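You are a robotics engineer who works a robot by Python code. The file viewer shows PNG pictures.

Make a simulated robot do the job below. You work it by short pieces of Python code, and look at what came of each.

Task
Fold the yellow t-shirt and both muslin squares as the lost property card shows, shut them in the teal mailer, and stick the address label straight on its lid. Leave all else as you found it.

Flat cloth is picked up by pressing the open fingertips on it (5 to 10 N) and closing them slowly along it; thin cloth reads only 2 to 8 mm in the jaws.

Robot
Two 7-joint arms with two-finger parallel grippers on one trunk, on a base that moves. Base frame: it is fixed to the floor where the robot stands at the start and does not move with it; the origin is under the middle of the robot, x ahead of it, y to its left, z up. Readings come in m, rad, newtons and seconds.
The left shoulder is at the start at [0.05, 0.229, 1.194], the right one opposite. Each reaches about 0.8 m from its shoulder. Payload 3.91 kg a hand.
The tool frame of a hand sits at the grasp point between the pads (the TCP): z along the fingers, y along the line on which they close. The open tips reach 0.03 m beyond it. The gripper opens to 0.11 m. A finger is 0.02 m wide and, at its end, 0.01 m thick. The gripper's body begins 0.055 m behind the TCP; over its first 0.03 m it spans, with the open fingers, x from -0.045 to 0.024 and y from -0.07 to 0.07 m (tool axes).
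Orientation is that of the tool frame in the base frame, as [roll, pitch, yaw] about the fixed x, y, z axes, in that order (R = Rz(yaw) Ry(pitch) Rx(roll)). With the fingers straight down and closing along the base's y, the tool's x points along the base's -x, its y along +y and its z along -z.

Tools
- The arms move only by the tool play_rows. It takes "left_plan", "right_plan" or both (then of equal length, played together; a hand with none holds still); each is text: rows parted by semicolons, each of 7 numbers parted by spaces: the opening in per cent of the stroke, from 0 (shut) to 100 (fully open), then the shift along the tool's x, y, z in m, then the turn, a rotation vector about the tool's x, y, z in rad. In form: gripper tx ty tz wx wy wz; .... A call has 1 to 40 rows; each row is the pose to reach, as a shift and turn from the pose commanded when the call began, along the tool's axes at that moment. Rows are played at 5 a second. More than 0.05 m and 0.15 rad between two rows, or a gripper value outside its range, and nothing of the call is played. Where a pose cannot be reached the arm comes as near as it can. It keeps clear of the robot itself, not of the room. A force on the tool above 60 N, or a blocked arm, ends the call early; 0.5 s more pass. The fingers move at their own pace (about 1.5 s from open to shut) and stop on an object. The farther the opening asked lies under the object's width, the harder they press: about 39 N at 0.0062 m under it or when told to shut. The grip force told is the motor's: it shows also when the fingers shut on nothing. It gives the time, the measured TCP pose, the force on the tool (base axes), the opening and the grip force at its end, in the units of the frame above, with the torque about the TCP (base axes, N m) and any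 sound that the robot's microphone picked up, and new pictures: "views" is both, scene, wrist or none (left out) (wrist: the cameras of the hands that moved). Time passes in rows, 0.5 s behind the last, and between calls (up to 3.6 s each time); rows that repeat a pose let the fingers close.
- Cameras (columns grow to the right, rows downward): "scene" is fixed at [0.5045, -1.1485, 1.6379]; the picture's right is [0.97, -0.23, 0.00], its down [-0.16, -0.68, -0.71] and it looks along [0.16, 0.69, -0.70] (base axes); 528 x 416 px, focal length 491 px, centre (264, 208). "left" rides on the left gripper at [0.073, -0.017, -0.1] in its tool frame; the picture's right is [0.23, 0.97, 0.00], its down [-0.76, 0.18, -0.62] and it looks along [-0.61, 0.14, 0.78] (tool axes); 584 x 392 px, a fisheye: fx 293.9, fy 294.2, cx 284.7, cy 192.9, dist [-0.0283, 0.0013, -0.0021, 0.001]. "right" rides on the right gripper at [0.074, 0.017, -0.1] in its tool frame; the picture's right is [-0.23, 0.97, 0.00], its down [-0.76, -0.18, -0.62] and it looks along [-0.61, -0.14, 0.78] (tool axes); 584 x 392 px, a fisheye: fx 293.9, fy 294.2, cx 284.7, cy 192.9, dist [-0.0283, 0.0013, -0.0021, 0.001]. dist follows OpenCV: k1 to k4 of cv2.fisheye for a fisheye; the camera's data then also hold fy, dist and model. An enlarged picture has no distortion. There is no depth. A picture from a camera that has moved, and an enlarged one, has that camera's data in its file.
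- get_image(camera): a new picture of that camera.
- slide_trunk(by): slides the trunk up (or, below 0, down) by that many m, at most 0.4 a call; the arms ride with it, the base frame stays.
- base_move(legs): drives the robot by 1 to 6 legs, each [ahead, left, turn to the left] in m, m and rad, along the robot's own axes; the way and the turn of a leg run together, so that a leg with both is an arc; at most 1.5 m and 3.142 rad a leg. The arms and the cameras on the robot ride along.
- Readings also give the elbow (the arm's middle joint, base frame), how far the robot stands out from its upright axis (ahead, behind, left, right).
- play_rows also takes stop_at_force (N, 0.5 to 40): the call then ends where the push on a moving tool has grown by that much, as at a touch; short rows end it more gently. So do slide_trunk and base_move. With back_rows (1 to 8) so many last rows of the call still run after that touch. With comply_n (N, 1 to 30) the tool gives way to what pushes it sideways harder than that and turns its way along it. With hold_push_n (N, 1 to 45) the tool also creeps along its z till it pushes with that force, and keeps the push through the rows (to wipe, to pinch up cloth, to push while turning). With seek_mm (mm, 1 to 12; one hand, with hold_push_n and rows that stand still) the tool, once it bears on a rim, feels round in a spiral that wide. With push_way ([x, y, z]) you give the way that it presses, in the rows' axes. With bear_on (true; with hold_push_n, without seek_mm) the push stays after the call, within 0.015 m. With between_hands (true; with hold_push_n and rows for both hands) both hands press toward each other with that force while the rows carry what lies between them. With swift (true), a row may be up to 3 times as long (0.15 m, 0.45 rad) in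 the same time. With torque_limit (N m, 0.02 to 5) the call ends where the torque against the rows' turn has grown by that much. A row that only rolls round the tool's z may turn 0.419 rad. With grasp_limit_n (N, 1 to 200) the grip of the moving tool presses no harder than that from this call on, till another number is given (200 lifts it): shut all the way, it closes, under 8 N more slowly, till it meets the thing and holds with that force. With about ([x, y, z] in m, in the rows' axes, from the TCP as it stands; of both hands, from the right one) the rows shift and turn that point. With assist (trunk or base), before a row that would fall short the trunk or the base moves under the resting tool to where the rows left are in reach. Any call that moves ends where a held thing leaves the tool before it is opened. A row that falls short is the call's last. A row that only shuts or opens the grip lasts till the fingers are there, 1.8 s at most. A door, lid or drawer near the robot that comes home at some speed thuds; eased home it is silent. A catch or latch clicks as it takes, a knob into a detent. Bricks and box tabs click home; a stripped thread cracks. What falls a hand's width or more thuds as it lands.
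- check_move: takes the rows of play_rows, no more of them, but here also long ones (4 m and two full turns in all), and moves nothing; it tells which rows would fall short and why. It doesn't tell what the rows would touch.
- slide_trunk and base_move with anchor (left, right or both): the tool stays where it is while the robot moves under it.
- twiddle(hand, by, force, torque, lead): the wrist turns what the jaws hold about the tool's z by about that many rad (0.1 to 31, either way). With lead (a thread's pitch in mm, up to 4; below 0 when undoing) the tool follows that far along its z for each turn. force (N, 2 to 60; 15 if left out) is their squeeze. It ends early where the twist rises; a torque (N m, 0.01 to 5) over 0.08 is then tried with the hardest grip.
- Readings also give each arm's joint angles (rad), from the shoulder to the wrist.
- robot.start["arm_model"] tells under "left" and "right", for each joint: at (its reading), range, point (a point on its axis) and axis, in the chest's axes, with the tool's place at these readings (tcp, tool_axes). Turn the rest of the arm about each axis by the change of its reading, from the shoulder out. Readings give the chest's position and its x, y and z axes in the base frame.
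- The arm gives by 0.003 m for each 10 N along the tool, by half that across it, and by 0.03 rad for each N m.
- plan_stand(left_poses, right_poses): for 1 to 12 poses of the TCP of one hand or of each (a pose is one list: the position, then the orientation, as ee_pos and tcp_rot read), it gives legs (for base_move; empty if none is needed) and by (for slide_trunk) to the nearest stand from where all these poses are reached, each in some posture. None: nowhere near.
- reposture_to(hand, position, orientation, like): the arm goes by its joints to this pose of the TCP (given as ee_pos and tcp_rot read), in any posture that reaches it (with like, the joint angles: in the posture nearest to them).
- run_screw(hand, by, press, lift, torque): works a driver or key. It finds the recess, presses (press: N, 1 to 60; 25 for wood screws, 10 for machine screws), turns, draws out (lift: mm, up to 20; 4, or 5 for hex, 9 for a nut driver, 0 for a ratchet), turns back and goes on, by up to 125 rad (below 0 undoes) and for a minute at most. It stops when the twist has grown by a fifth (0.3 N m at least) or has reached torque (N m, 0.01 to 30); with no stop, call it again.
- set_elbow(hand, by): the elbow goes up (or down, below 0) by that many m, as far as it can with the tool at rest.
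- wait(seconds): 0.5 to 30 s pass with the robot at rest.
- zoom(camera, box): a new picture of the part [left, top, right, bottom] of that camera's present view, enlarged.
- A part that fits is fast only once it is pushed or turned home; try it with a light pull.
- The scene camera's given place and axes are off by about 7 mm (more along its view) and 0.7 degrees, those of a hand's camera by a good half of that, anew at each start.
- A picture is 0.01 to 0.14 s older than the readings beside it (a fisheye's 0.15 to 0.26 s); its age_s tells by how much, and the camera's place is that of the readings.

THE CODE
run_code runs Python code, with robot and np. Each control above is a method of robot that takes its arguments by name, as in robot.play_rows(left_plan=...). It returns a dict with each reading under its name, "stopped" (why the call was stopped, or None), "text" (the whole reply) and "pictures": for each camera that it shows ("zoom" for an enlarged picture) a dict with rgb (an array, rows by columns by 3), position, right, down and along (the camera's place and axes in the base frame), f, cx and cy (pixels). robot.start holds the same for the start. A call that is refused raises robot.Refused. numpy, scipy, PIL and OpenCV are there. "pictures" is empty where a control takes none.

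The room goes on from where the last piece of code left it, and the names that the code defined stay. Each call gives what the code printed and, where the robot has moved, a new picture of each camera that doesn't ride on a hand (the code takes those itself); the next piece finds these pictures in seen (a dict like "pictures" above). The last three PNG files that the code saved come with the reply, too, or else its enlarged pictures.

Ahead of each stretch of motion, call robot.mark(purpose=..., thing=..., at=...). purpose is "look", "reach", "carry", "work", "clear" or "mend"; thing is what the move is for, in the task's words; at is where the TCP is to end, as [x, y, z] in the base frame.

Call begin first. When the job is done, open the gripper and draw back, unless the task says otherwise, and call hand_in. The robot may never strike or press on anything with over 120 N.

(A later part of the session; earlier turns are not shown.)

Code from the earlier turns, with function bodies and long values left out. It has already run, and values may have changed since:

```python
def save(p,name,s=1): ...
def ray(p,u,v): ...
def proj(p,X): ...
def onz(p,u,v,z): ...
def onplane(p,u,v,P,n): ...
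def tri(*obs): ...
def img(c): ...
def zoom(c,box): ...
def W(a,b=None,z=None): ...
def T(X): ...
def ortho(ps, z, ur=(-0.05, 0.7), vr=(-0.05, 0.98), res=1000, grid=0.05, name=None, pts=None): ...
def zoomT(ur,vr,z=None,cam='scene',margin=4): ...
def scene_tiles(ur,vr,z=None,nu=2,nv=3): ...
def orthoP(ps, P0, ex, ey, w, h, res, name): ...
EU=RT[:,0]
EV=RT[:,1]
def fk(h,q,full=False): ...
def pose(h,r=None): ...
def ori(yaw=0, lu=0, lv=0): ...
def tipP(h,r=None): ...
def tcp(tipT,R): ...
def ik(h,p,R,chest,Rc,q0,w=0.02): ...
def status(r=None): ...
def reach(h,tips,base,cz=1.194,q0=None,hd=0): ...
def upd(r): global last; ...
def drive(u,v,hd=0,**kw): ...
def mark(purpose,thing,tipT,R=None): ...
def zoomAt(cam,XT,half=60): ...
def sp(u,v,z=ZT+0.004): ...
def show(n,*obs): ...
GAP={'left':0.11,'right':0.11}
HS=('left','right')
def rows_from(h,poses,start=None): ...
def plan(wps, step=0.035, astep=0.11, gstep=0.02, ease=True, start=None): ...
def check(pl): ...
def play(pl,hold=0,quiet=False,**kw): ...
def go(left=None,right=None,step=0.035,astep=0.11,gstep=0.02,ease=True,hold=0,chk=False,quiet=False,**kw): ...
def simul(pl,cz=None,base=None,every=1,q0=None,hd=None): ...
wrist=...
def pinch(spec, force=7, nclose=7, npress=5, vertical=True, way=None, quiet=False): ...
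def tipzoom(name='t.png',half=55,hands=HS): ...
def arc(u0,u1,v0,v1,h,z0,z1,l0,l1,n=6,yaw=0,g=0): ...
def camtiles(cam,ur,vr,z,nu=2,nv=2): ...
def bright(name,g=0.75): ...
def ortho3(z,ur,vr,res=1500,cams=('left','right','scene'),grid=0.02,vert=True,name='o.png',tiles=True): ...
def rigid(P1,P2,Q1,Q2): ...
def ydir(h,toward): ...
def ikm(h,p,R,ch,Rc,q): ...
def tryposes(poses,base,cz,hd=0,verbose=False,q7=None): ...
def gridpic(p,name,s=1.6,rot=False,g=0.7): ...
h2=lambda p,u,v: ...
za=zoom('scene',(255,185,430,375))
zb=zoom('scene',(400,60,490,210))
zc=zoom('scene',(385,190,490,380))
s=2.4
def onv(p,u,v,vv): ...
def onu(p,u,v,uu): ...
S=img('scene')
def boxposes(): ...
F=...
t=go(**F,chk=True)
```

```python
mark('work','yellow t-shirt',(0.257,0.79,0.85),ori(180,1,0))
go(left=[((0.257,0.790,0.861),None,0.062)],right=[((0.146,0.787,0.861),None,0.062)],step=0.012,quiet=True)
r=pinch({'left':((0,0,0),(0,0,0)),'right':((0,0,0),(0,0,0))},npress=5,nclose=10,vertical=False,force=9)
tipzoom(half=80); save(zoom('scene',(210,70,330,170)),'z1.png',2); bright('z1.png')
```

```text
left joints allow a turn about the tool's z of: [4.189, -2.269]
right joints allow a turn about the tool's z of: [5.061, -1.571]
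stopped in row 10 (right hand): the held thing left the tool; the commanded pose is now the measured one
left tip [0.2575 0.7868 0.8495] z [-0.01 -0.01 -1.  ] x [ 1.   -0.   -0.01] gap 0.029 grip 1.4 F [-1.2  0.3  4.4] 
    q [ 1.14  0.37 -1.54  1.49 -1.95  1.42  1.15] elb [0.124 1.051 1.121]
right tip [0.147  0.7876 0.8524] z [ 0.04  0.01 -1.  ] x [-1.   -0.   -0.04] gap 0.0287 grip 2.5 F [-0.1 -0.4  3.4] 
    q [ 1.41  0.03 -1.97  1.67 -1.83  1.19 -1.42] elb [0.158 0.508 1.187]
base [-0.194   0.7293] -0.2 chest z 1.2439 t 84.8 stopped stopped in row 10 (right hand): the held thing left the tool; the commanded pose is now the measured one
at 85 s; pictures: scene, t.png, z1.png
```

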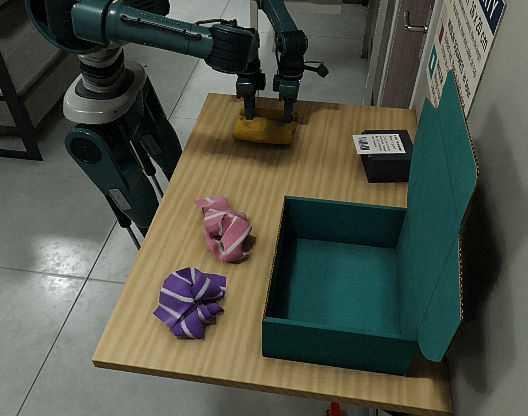

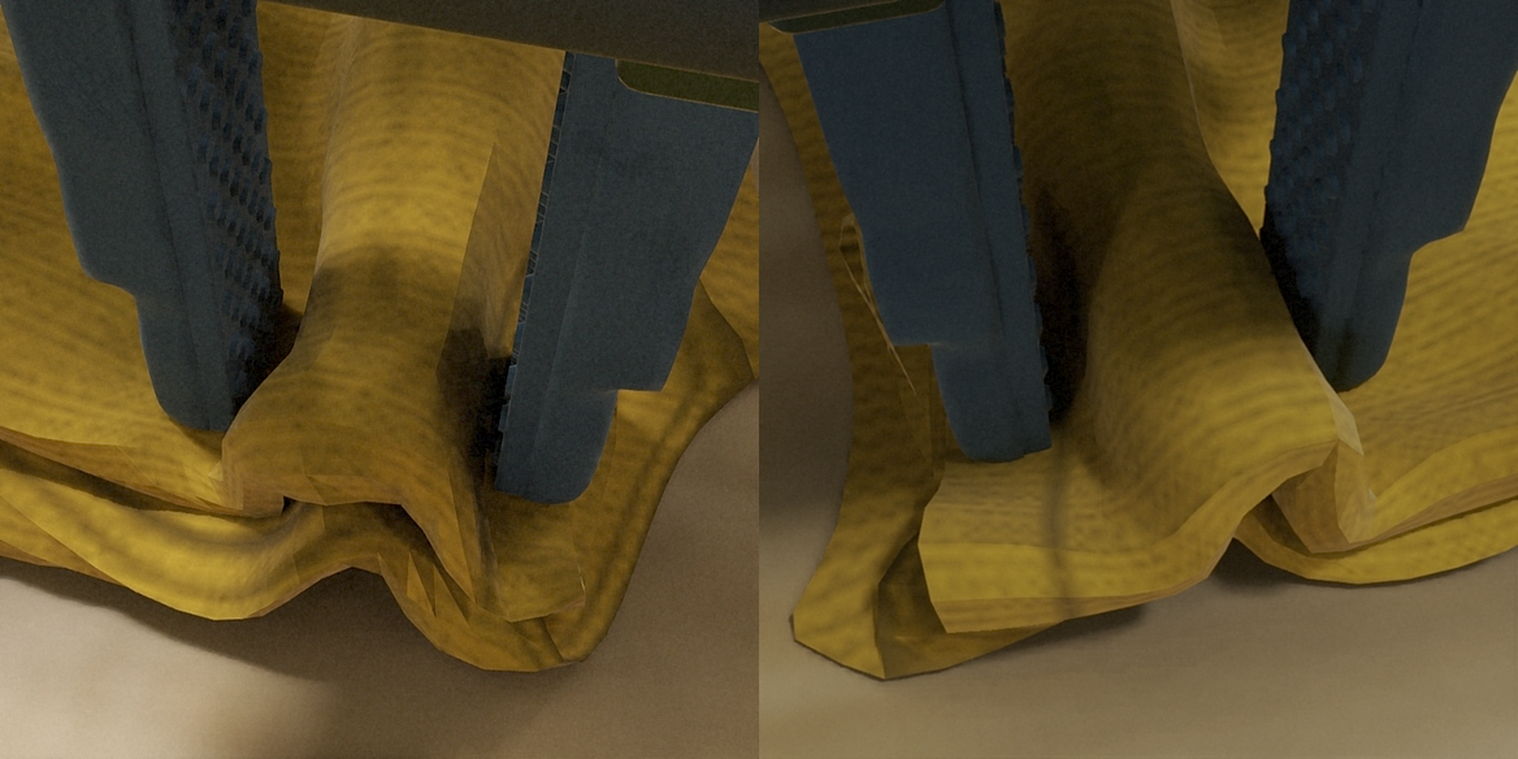

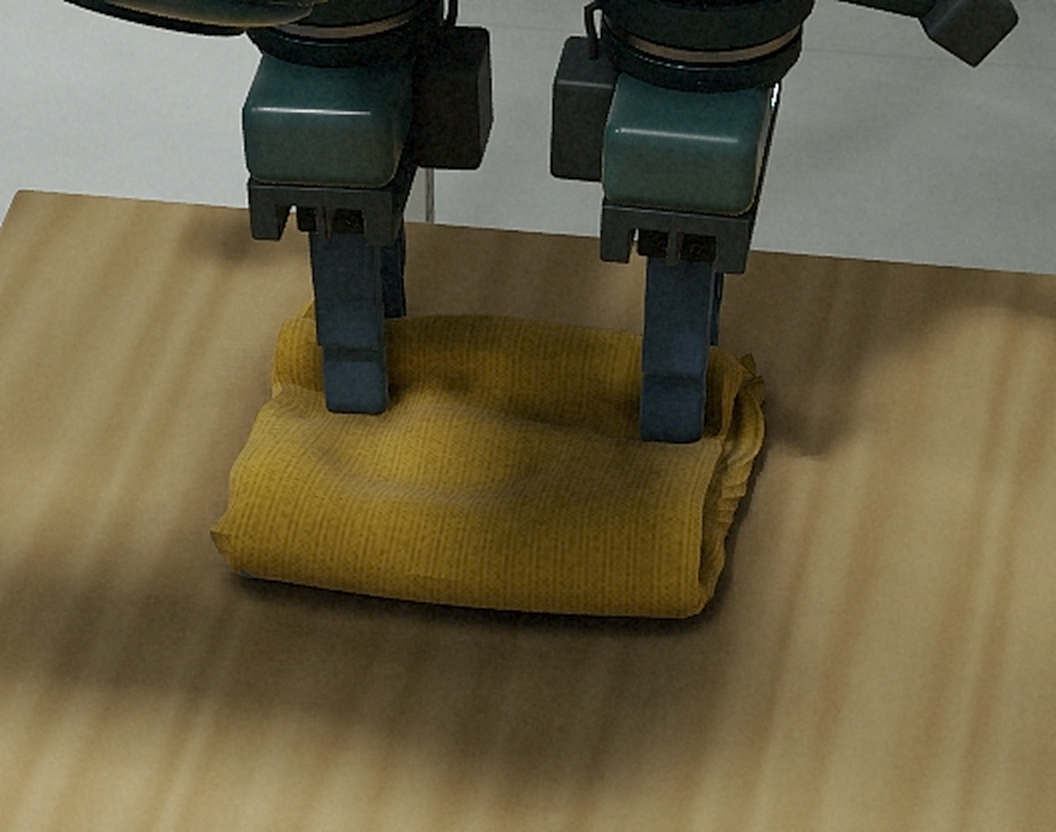

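```python
GAP['left']=GAP['right']=0.028
r=pinch({'left':((0,0,0),(0,0,0)),'right':((0,0,0),(0,0,0))},npress=2,nclose=4,vertical=False,force=8)
tipzoom(half=80)
```

```text
left joints allow a turn about the tool's z of: [4.189, -2.269]
right joints allow a turn about the tool's z of: [5.061, -1.571]
stopped in row 3 (right hand): the held thing left the tool; the commanded pose is now the measured one
left tip [0.2581 0.786  0.8499] z [-0.01 -0.01 -1.  ] x [ 1.   -0.01 -0.01] gap 0.0217 grip 0.9 F [-0.3  0.7  3.5] 
    q [ 1.14  0.37 -1.53  1.49 -1.95  1.42  1.14] elb [0.124 1.051 1.121]
right tip [0.1479 0.7881 0.8528] z [ 0.04  0.01 -1.  ] x [-1.   -0.   -0.04] gap 0.0203 grip 4.0 F [-0.4 -0.7  4. ] 
    q [ 1.41  0.03 -1.97  1.67 -1.83  1.19 -1.42] elb [0.158 0.508 1.187]
base [-0.194   0.7293] -0.2 chest z 1.244 t 86.3 stopped stopped in row 3 (right hand): the held thing left the tool; the commanded pose is now the measured one
at 86 s; pictures: scene, t.png
```

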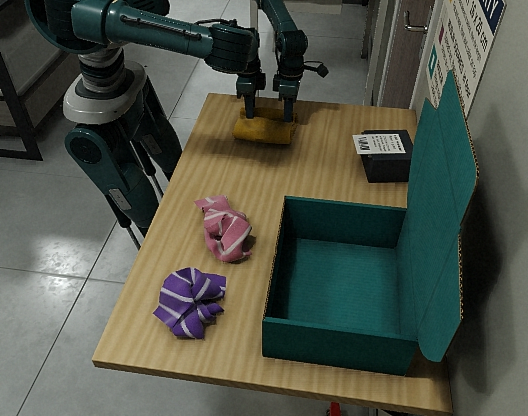

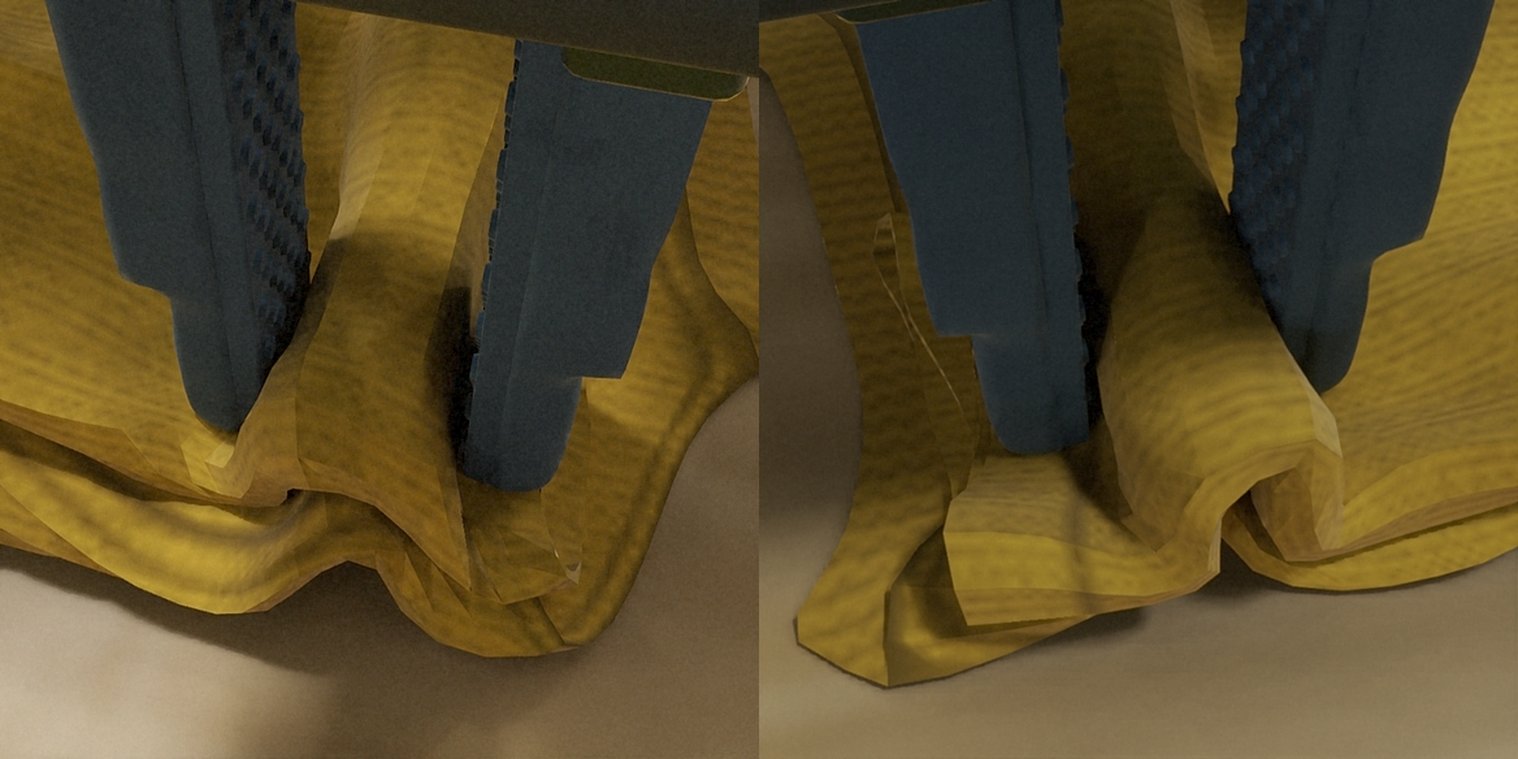

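```python
pl={h:[(pose(h)[0]+[0,0,-0.001],pose(h)[1],0)]*3 for h in HS}
r=play(pl)
tipzoom(half=80)
```

```text
left joints allow a turn about the tool's z of: [4.189, -2.269]
right joints allow a turn about the tool's z of: [5.061, -1.571]
left tip [0.2582 0.7857 0.8498] z [-0.01 -0.01 -1.  ] x [ 1.   -0.01 -0.01] gap 0.0101 grip 37.5 F [-1.4 -0.1  5.6] 
    q [ 1.14  0.37 -1.54  1.49 -1.95  1.42  1.14] elb [0.124 1.051 1.121]
right tip [0.1484 0.7886 0.8531] z [ 0.05  0.01 -1.  ] x [-1.   -0.   -0.05] gap 0.0109 grip 39.0 F [ 0.9 -0.3  7. ] 
    q [ 1.41  0.04 -1.97  1.68 -1.84  1.19 -1.41] elb [0.158 0.508 1.187]
base [-0.194   0.7293] -0.2 chest z 1.2442 t 87.4 stopped None
at 88 s; pictures: scene, t.png
```

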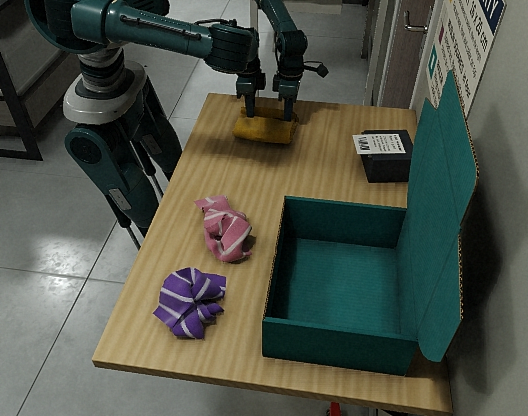

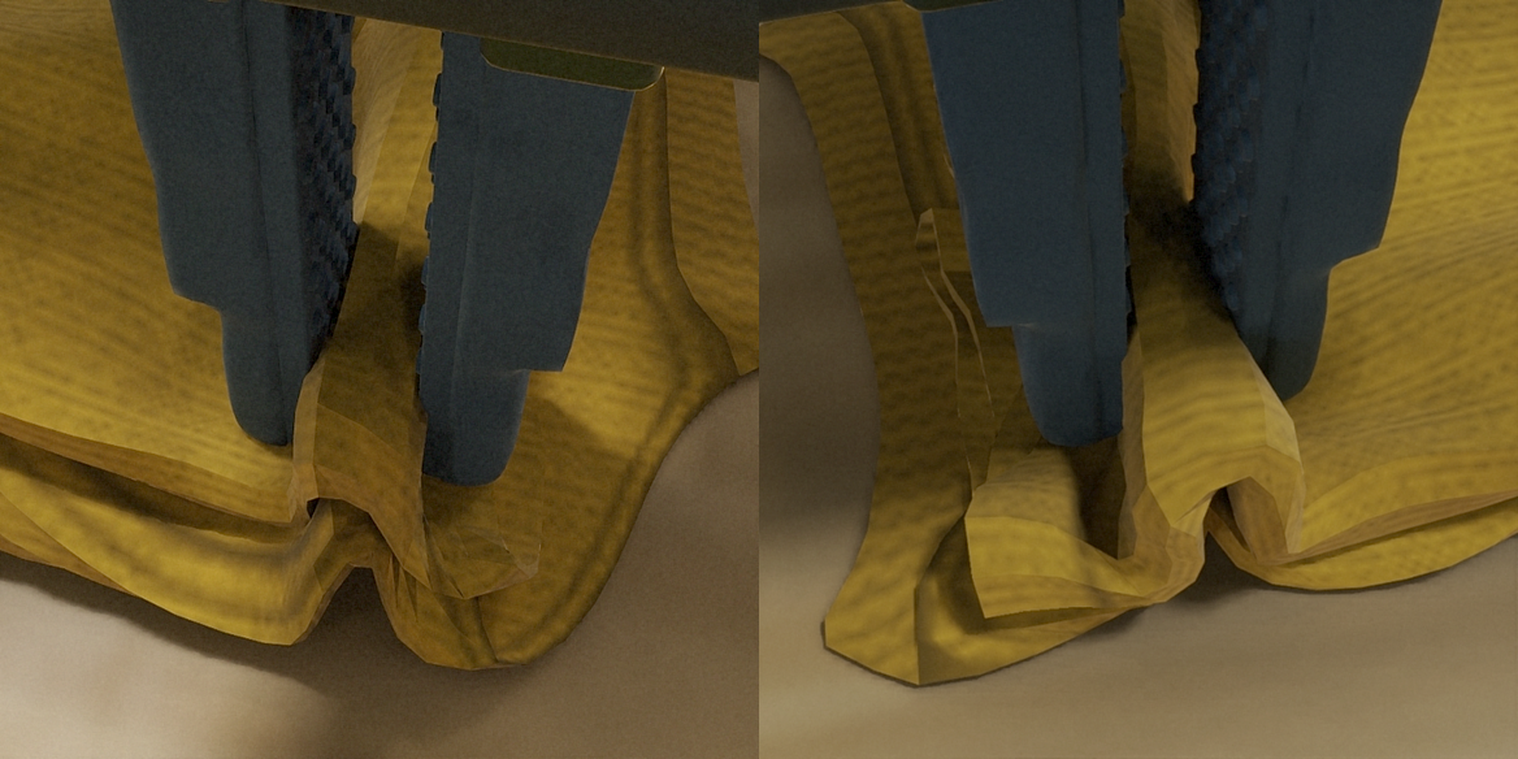

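```python
mark('carry','yellow t-shirt',(0.262,0.79,0.95),ori(180,0,-5))
go(left=[((0.258,0.783,0.885),ori(180,1,-2),0),((0.262,0.785,0.95),ori(180,0,-6),0)],right=[((0.148,0.786,0.887),ori(0,-2,-2),0),((0.152,0.788,0.952),ori(0,-3,-6),0)],step=0.018)
tipzoom(half=120); save(zoom('scene',(200,40,340,170)),'z1.png',2); bright('z1.png')
```

```text
left joints allow a turn about the tool's z of: [4.189, -1.92]
right joints allow a turn about the tool's z of: [4.712, -1.571]
left tip [0.2626 0.7855 0.9475] z [-0.01  0.1  -0.99] x [ 1.    0.01 -0.01] gap 0.0101 grip 36.8 F [-0.7  0.2 -0.3] 
    q [ 1.31  0.32 -1.48  1.56 -1.84  1.68  1.23] elb [0.145 1.039 1.17 ]
right tip [0.1524 0.7883 0.9497] z [ 0.04  0.1  -0.99] x [-1.    0.   -0.04] gap 0.0101 grip 39.7 F [ 1.  -0.1 -0.3] 
    q [ 1.57  0.15 -1.81  1.85 -1.7   1.25 -1.42] elb [0.162 0.474 1.237]
base [-0.1941  0.7293] -0.2 chest z 1.2439 t 89.8 stopped None
at 90 s; pictures: scene, t.png, z1.png
```

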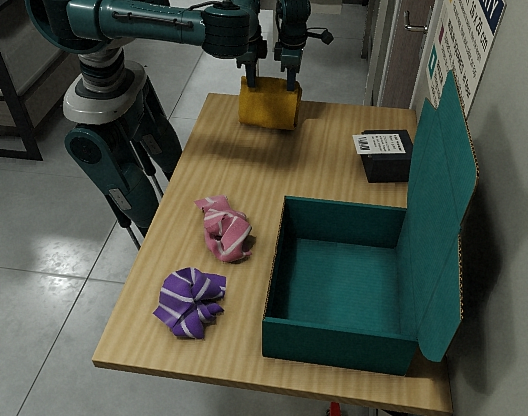

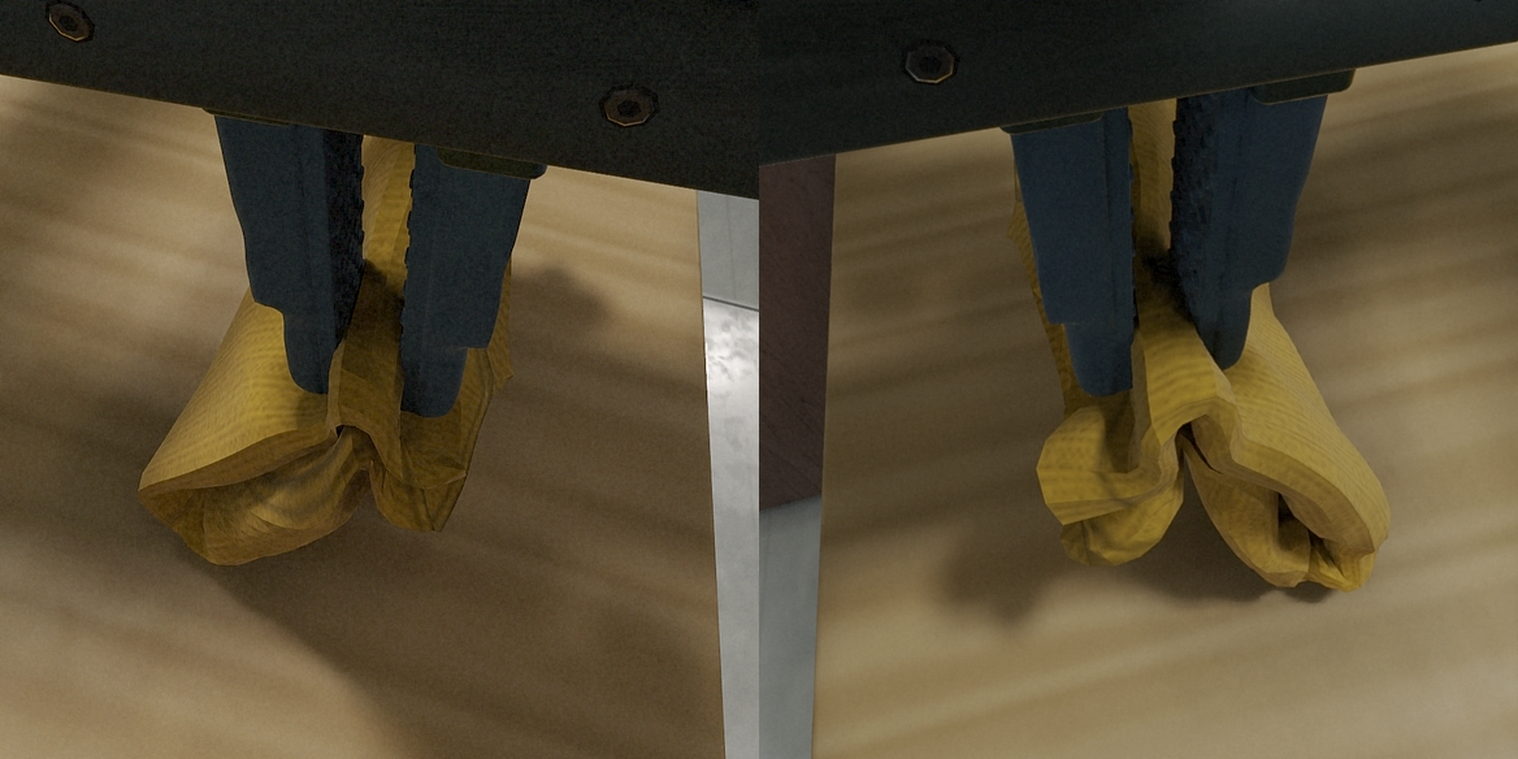

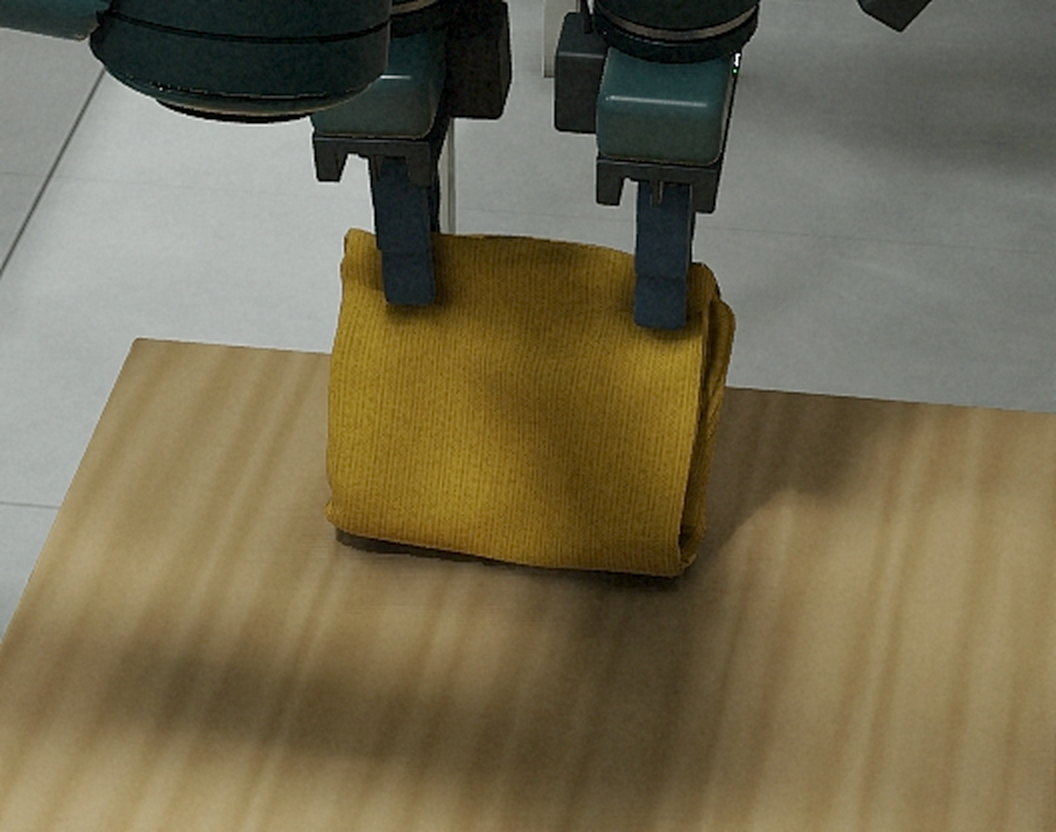

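```python
F=dict(left=[((0.30,0.82,1.06),ori(180,-2,-15),0),((0.37,0.87,1.14),ori(180,-4,-24),0)],right=[((0.19,0.822,1.062),ori(0,-4,-15),0),((0.26,0.872,1.142),ori(0,-5,-24),0)],step=0.025)
t=go(**F,chk=True)
if 'short' not in t:
    mark('carry','yellow t-shirt',(0.404,0.28,1.14),ori(180,-4,-24))
    go(**F,quiet=True)
    r=drive(-0.162,0.14); print(r['stopped']); status()
    wrist(); save(zoom('scene',(200,60,480,380)),'z1.png',2); bright('z1.png')
```

```text
12 rows: every row is in reach
None
left tip [0.4035 0.3024 1.1408] z [ 0.07  0.41 -0.91] x [ 1.   -0.01  0.07] gap 0.0098 grip 35.1 F [-1.1 -0.3 -0.3] 
    q [ 1.91  0.18 -1.85  1.11 -1.51  1.81  0.84] elb [0.179 0.428 1.343]
right tip [0.2936 0.3044 1.1416] z [ 0.08  0.41 -0.91] x [-1.    0.01 -0.08] gap 0.0101 grip 38.8 F [ 1.8 -0.   0.5] 
    q [ 1.73  0.08 -1.46  1.42 -1.43  1.29 -1.78] elb [ 0.197 -0.072  1.296]
base [-0.1622  0.158 ] 0.5 chest z 1.2445 t 98.7 stopped None
at 99 s; pictures: scene, w.png, z1.png
```

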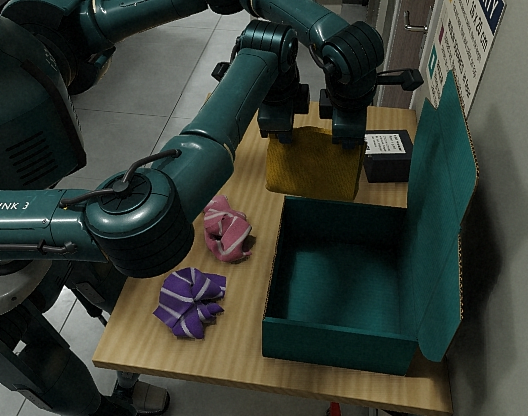

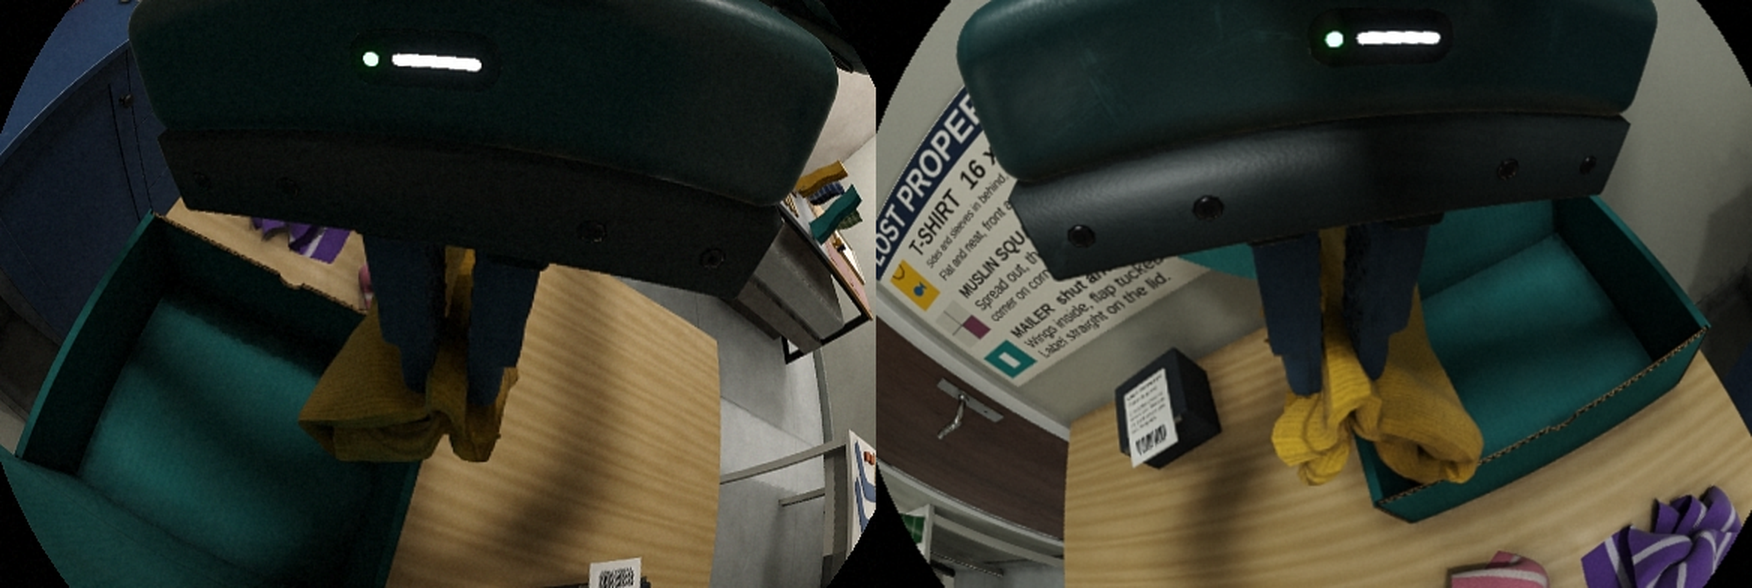

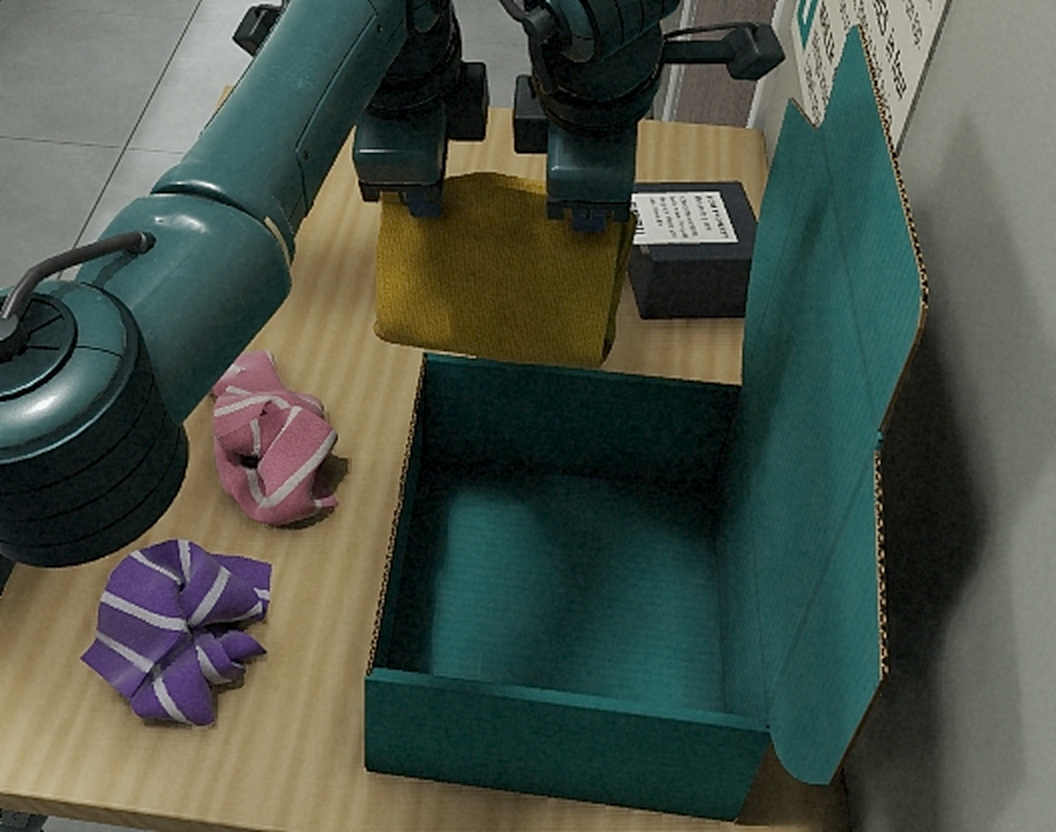

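```python
F=dict(left=[((0.453,0.292,1.115),ori(180,-4,-28),0)],right=[((0.343,0.294,1.116),ori(0,-4,-28),0)],step=0.02)
t=go(**F,chk=True)
if 'short' not in t:
    mark('carry','yellow t-shirt',(0.453,0.19,0.878),ori(180,-4,-15))
    go(**F,quiet=True)
    upd(robot.slide_trunk(by=-0.06)); status()
    zs=zoomAt('scene',(0.4,0.29,0.98),70); zl=zoomAt('left',(0.45,0.29,0.98),110); zr=zoomAt('right',(0.34,0.29,0.98),110)
    gridpic(zs,'a.png',2); gridpic(zl,'b.png',1.5); gridpic(zr,'c.png',1.5)
```

```text
5 rows: left hand would fall short: row 3, 4 (row 3: the arm would meet the other arm; short by 0.009 m and 0.017 rad; no clear posture reaches the last pose from here; it does with the base 0.0 m ahead and -0.1 to the left; it does with the tool turned by [-0.227, -0.087, -0.105] rad about the base axes; with assist the robot looks for a place from which the rows are in reach)
right hand would fall short: row 3, 4 (row 3: the arm would meet the other arm; short by 0.008 m and 0.017 rad; no clear posture reaches the last pose from here; it does with the base 0.1 m ahead and 0.0 to the left; it does with the tool turned by [0.244, -0.105, 0.017] rad about the base axes; with assist the robot looks for a place from which the rows are in reach)
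at 99 s; pictures: scene
```

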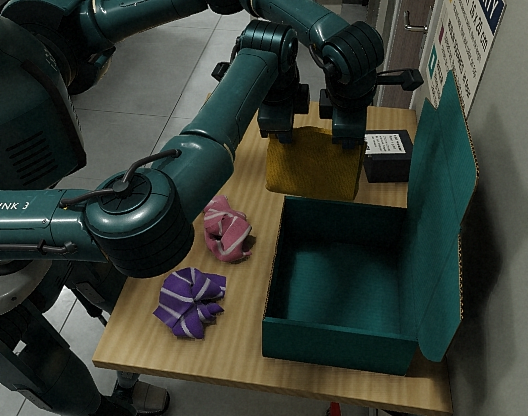

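```python
def laypath(dl,dz=0.06,lr=-5,ll=-3,un=0.345):
    L=[(0.292,1.055,-28),(0.29,0.965,-28),(0.255,0.915,-28),(0.195,0.878,-24),(0.15,0.875,-8),(0.15,0.90,-6)]
    return dict(left=[((un+0.11,v,z+dz),ori(180,ll,lv+dl),0) for v,z,lv in L],right=[((un,v,z+dz),ori(0,lr,lv),0) for v,z,lv in L],step=0.02)
for dl in (6,12,18):
    print(dl); go(**laypath(dl),chk=True)
```

```text
6
20 rows: left hand would fall short: row 14, 15, 16, 17, 18 (row 14: the arm is stretched; short by 0.006 m and 0.0 rad; no clear posture reaches the last pose from here; it does with the base 0.1 m ahead and 0.0 to the left; it does with the tool turned by [-0.192, -0.489, 0.0] rad about the base axes; with assist the robot looks for a place from which the rows are in reach)
12
20 rows: every row is in reach
18
20 rows: every row is in reach
at 99 s; pictures: scene
```

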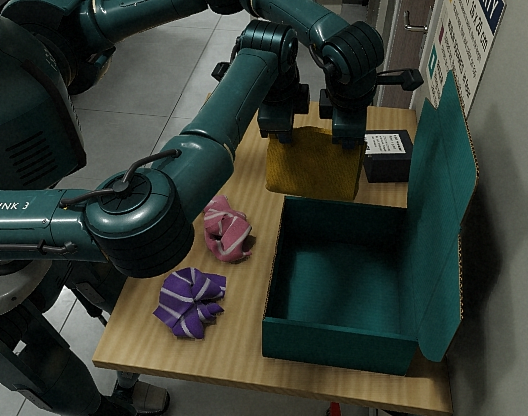

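```python
F=dict(left=[((0.455,0.292,1.115),ori(180,-3,-19),0)],right=[((0.345,0.294,1.116),ori(0,-5,-29),0)],step=0.02)
t=go(**F,chk=True)
if 'short' not in t:
    mark('carry','yellow t-shirt',(0.455,0.195,0.878),ori(180,-3,-12))
    go(**F,quiet=True)
    upd(robot.slide_trunk(by=-0.06)); status()
    zs=zoomAt('scene',(0.4,0.29,0.98),70); zl=zoomAt('left',(0.45,0.29,0.98),110); zr=zoomAt('right',(0.34,0.29,0.98),110)
    gridpic(zs,'a.png',2); gridpic(zl,'b.png',1.5); gridpic(zr,'c.png',1.5)
```

```text
5 rows: every row is in reach
left tip [0.454  0.292  1.0561] z [ 0.05  0.33 -0.94] x [ 1.   -0.01  0.05] gap 0.0098 grip 34.7 F [-1.  -0.3 -0.2] 
    q [ 1.81  0.03 -1.84  0.7  -1.52  1.74  0.6 ] elb [0.19  0.381 1.252]
right tip [0.3452 0.2934 1.057 ] z [ 0.09  0.48 -0.87] x [-1.    0.02 -0.09] gap 0.0098 grip 38.0 F [1.7 0.  1.1] 
    q [ 1.64  0.11 -1.45  1.3  -1.44  1.2  -1.95] elb [ 0.2   -0.083  1.207]
base [-0.1623  0.1578] 0.5 chest z 1.184 t 101.8 stopped None
at 102 s; pictures: scene, a.png, b.png, c.png
```

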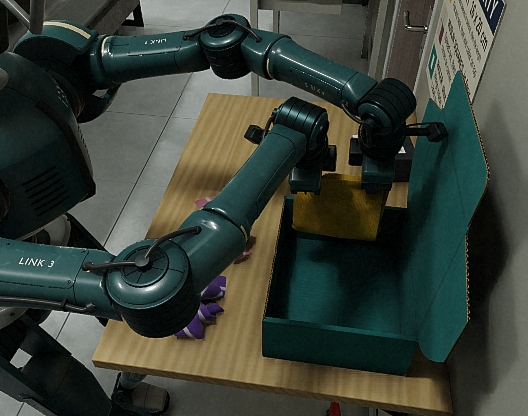

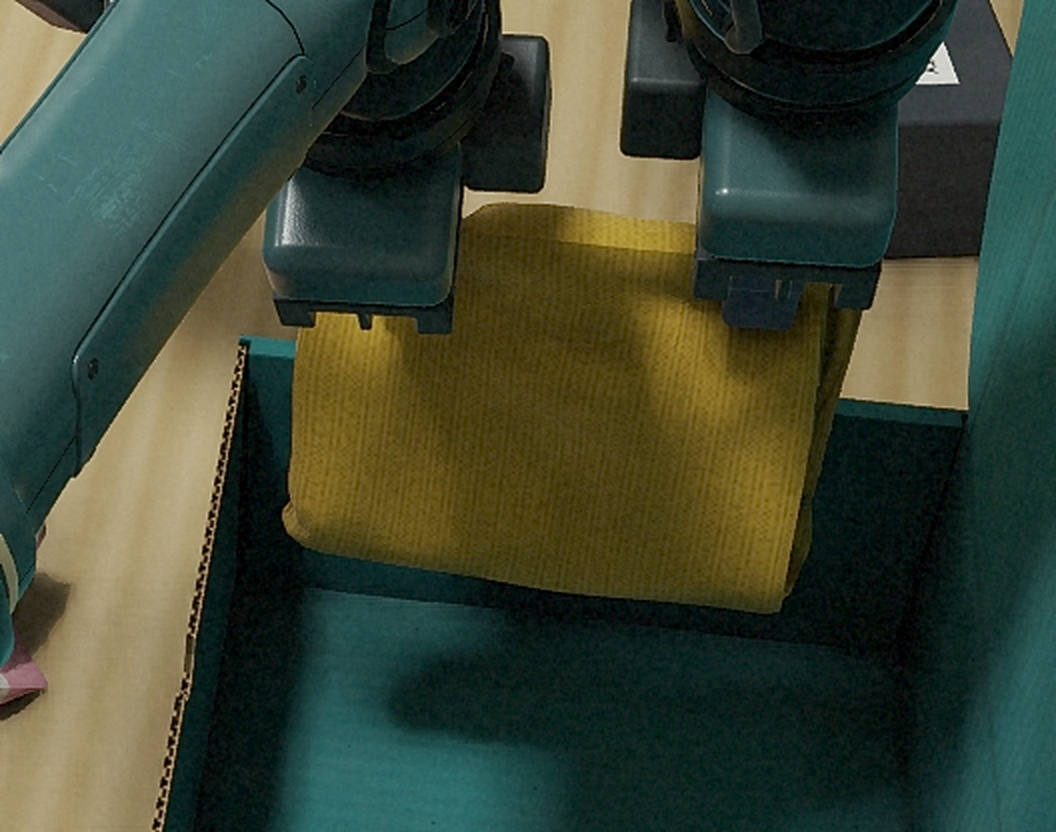

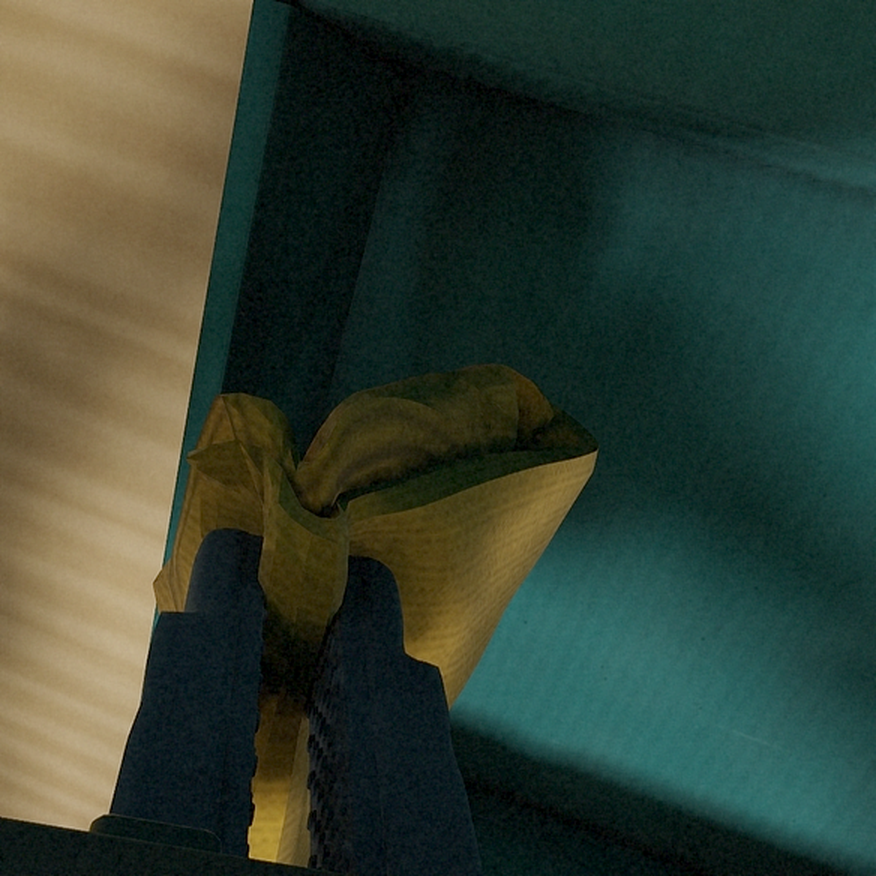

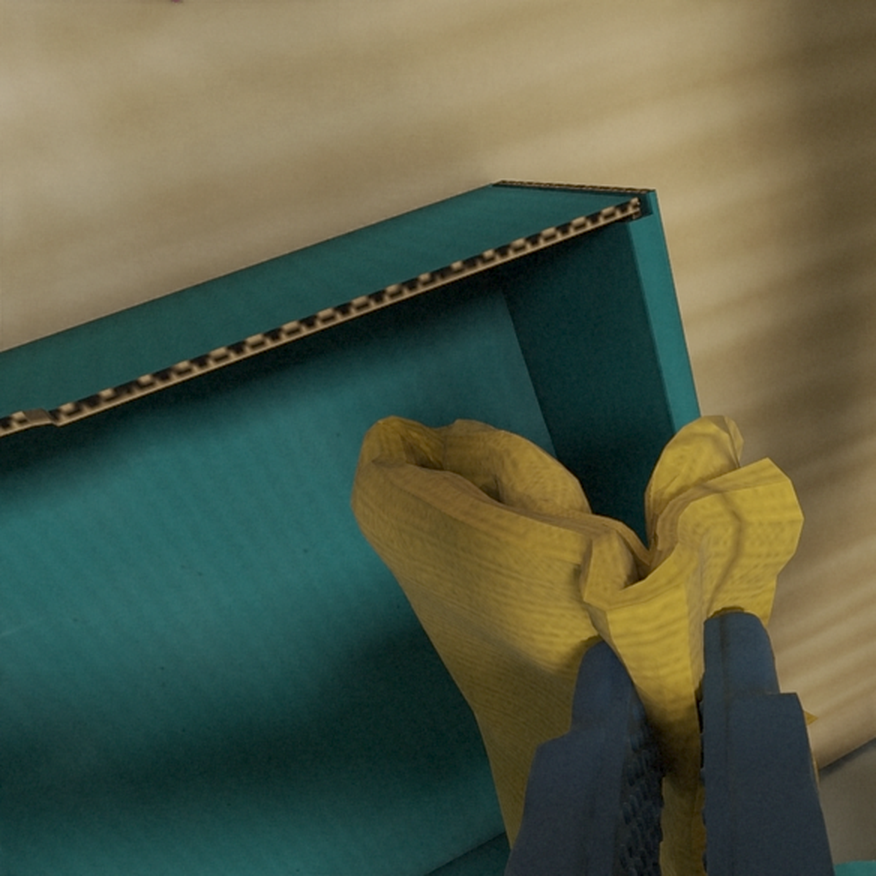

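```python
show('near bottom',(zs,285/2,518/2),(zr,385/1.5,420/1.5))
show('far bottom',(zs,783/2,608/2),(zl,596/1.5,452/1.5))
zb=zoom('scene',(400,60,500,210)); zc=zoom('scene',(385,190,490,380)); gridpic(zb,'b.png',2.4); gridpic(zc,'c.png',2.4)
print(T(img('left')['position']))
```

```text
near bottom [0.3222 0.2783 0.9335] [0.0016, 0.0016]
far bottom [0.4775 0.2511 0.9497] [0.0065, 0.0065]
[0.5218 0.2637 1.1881]
at 102 s; pictures: b.png, c.png
```

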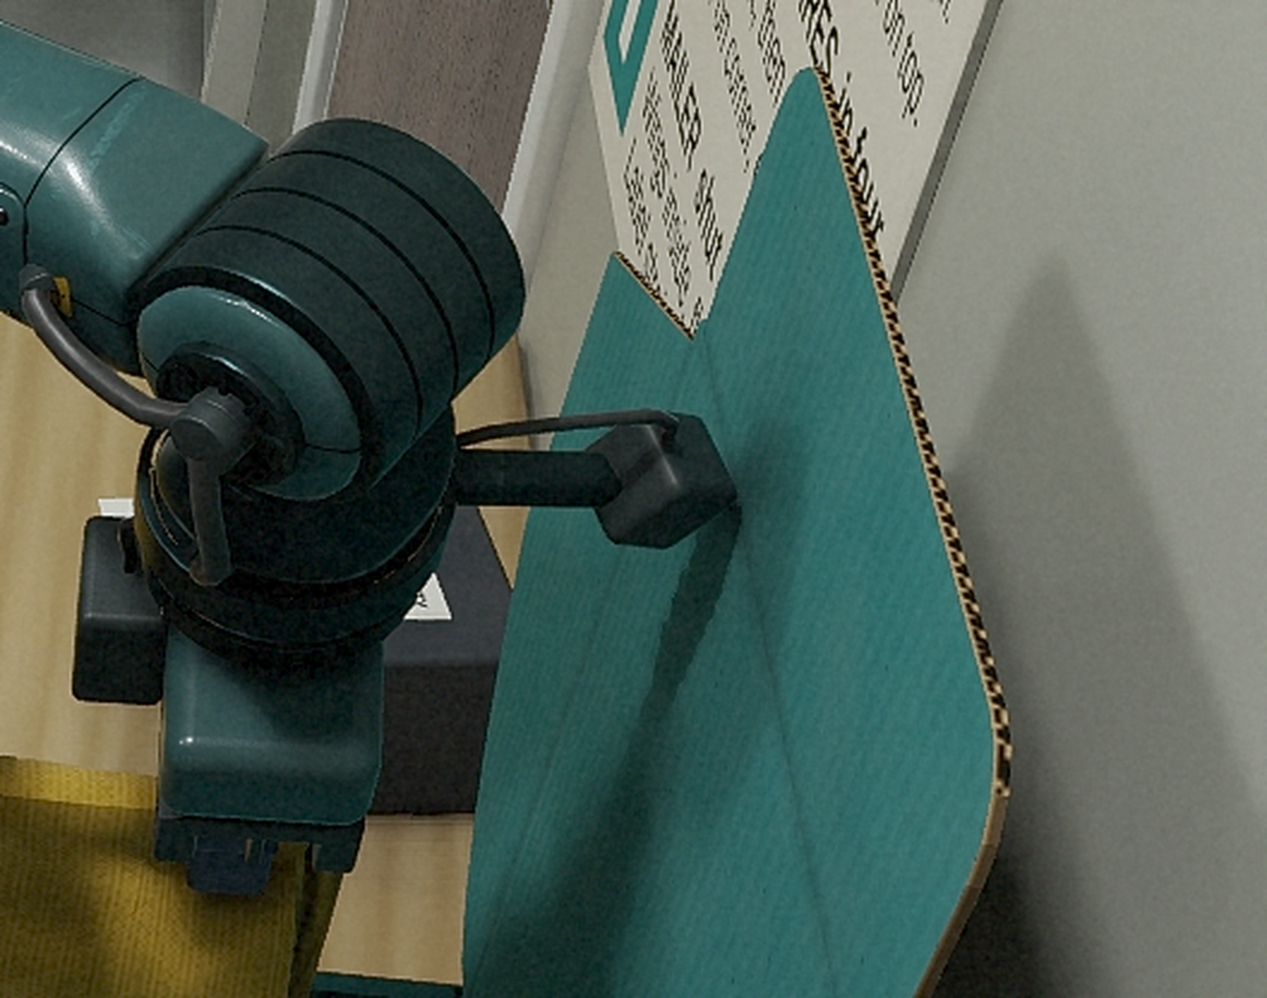

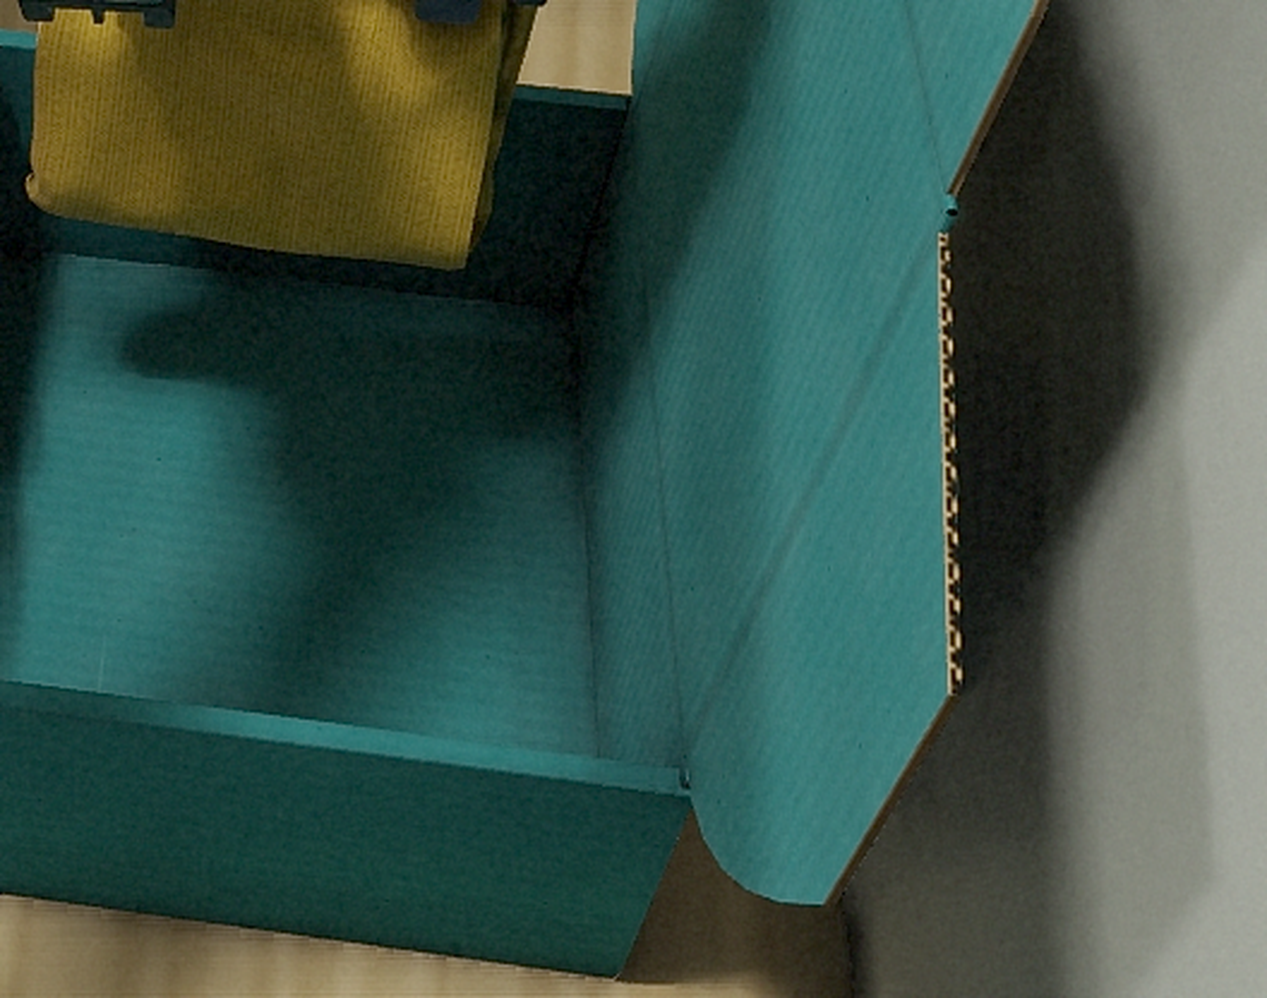

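```python
L1_=[(0.307,1.01,-38),(0.302,0.957,-40),(0.25,0.943,-36)]
L2_=[(0.213,0.91,-25),(0.192,0.88,-12)]
def lp(L,dl=12,un=0.343,s=0.104): return dict(left=[((un+s,v,z),ori(180,-5,lv+dl),0) for v,z,lv in L],right=[((un,v,z),ori(0,-6,lv),0) for v,z,lv in L],step=0.018)
t=go(**lp(L1_+L2_),chk=True)
if 'short' not in t:
    go(**lp(L1_))
    wrist(); bright('w.png'); save(zoom('scene',(250,150,440,340)),'z1.png',2); bright('z1.png')
```

```text
15 rows: every row is in reach
left joints allow a turn about the tool's z of: [3.665, -2.269]
right joints allow a turn about the tool's z of: [2.094, -0.873]
left tip [0.4473 0.249  0.9419] z [ 0.09  0.41 -0.91] x [ 1.   -0.02  0.09] gap 0.0098 grip 35.2 F [-0.5 -0.3 -0.2] 
    q [ 1.62 -0.09 -1.93  0.68 -1.63  1.6   0.76] elb [0.194 0.342 1.192]
right tip [0.3423 0.2499 0.9417] z [ 0.1   0.59 -0.81] x [-0.99  0.03 -0.1 ] gap 0.0098 grip 38.4 F [1.5 0.5 1.6] 
    q [ 1.39  0.32 -1.52  1.49 -1.57  0.93 -2.03] elb [ 0.186 -0.147  1.13 ]
base [-0.1623  0.1578] 0.5 chest z 1.1841 t 105.0 stopped None
at 105 s; pictures: scene, w.png, z1.png
```

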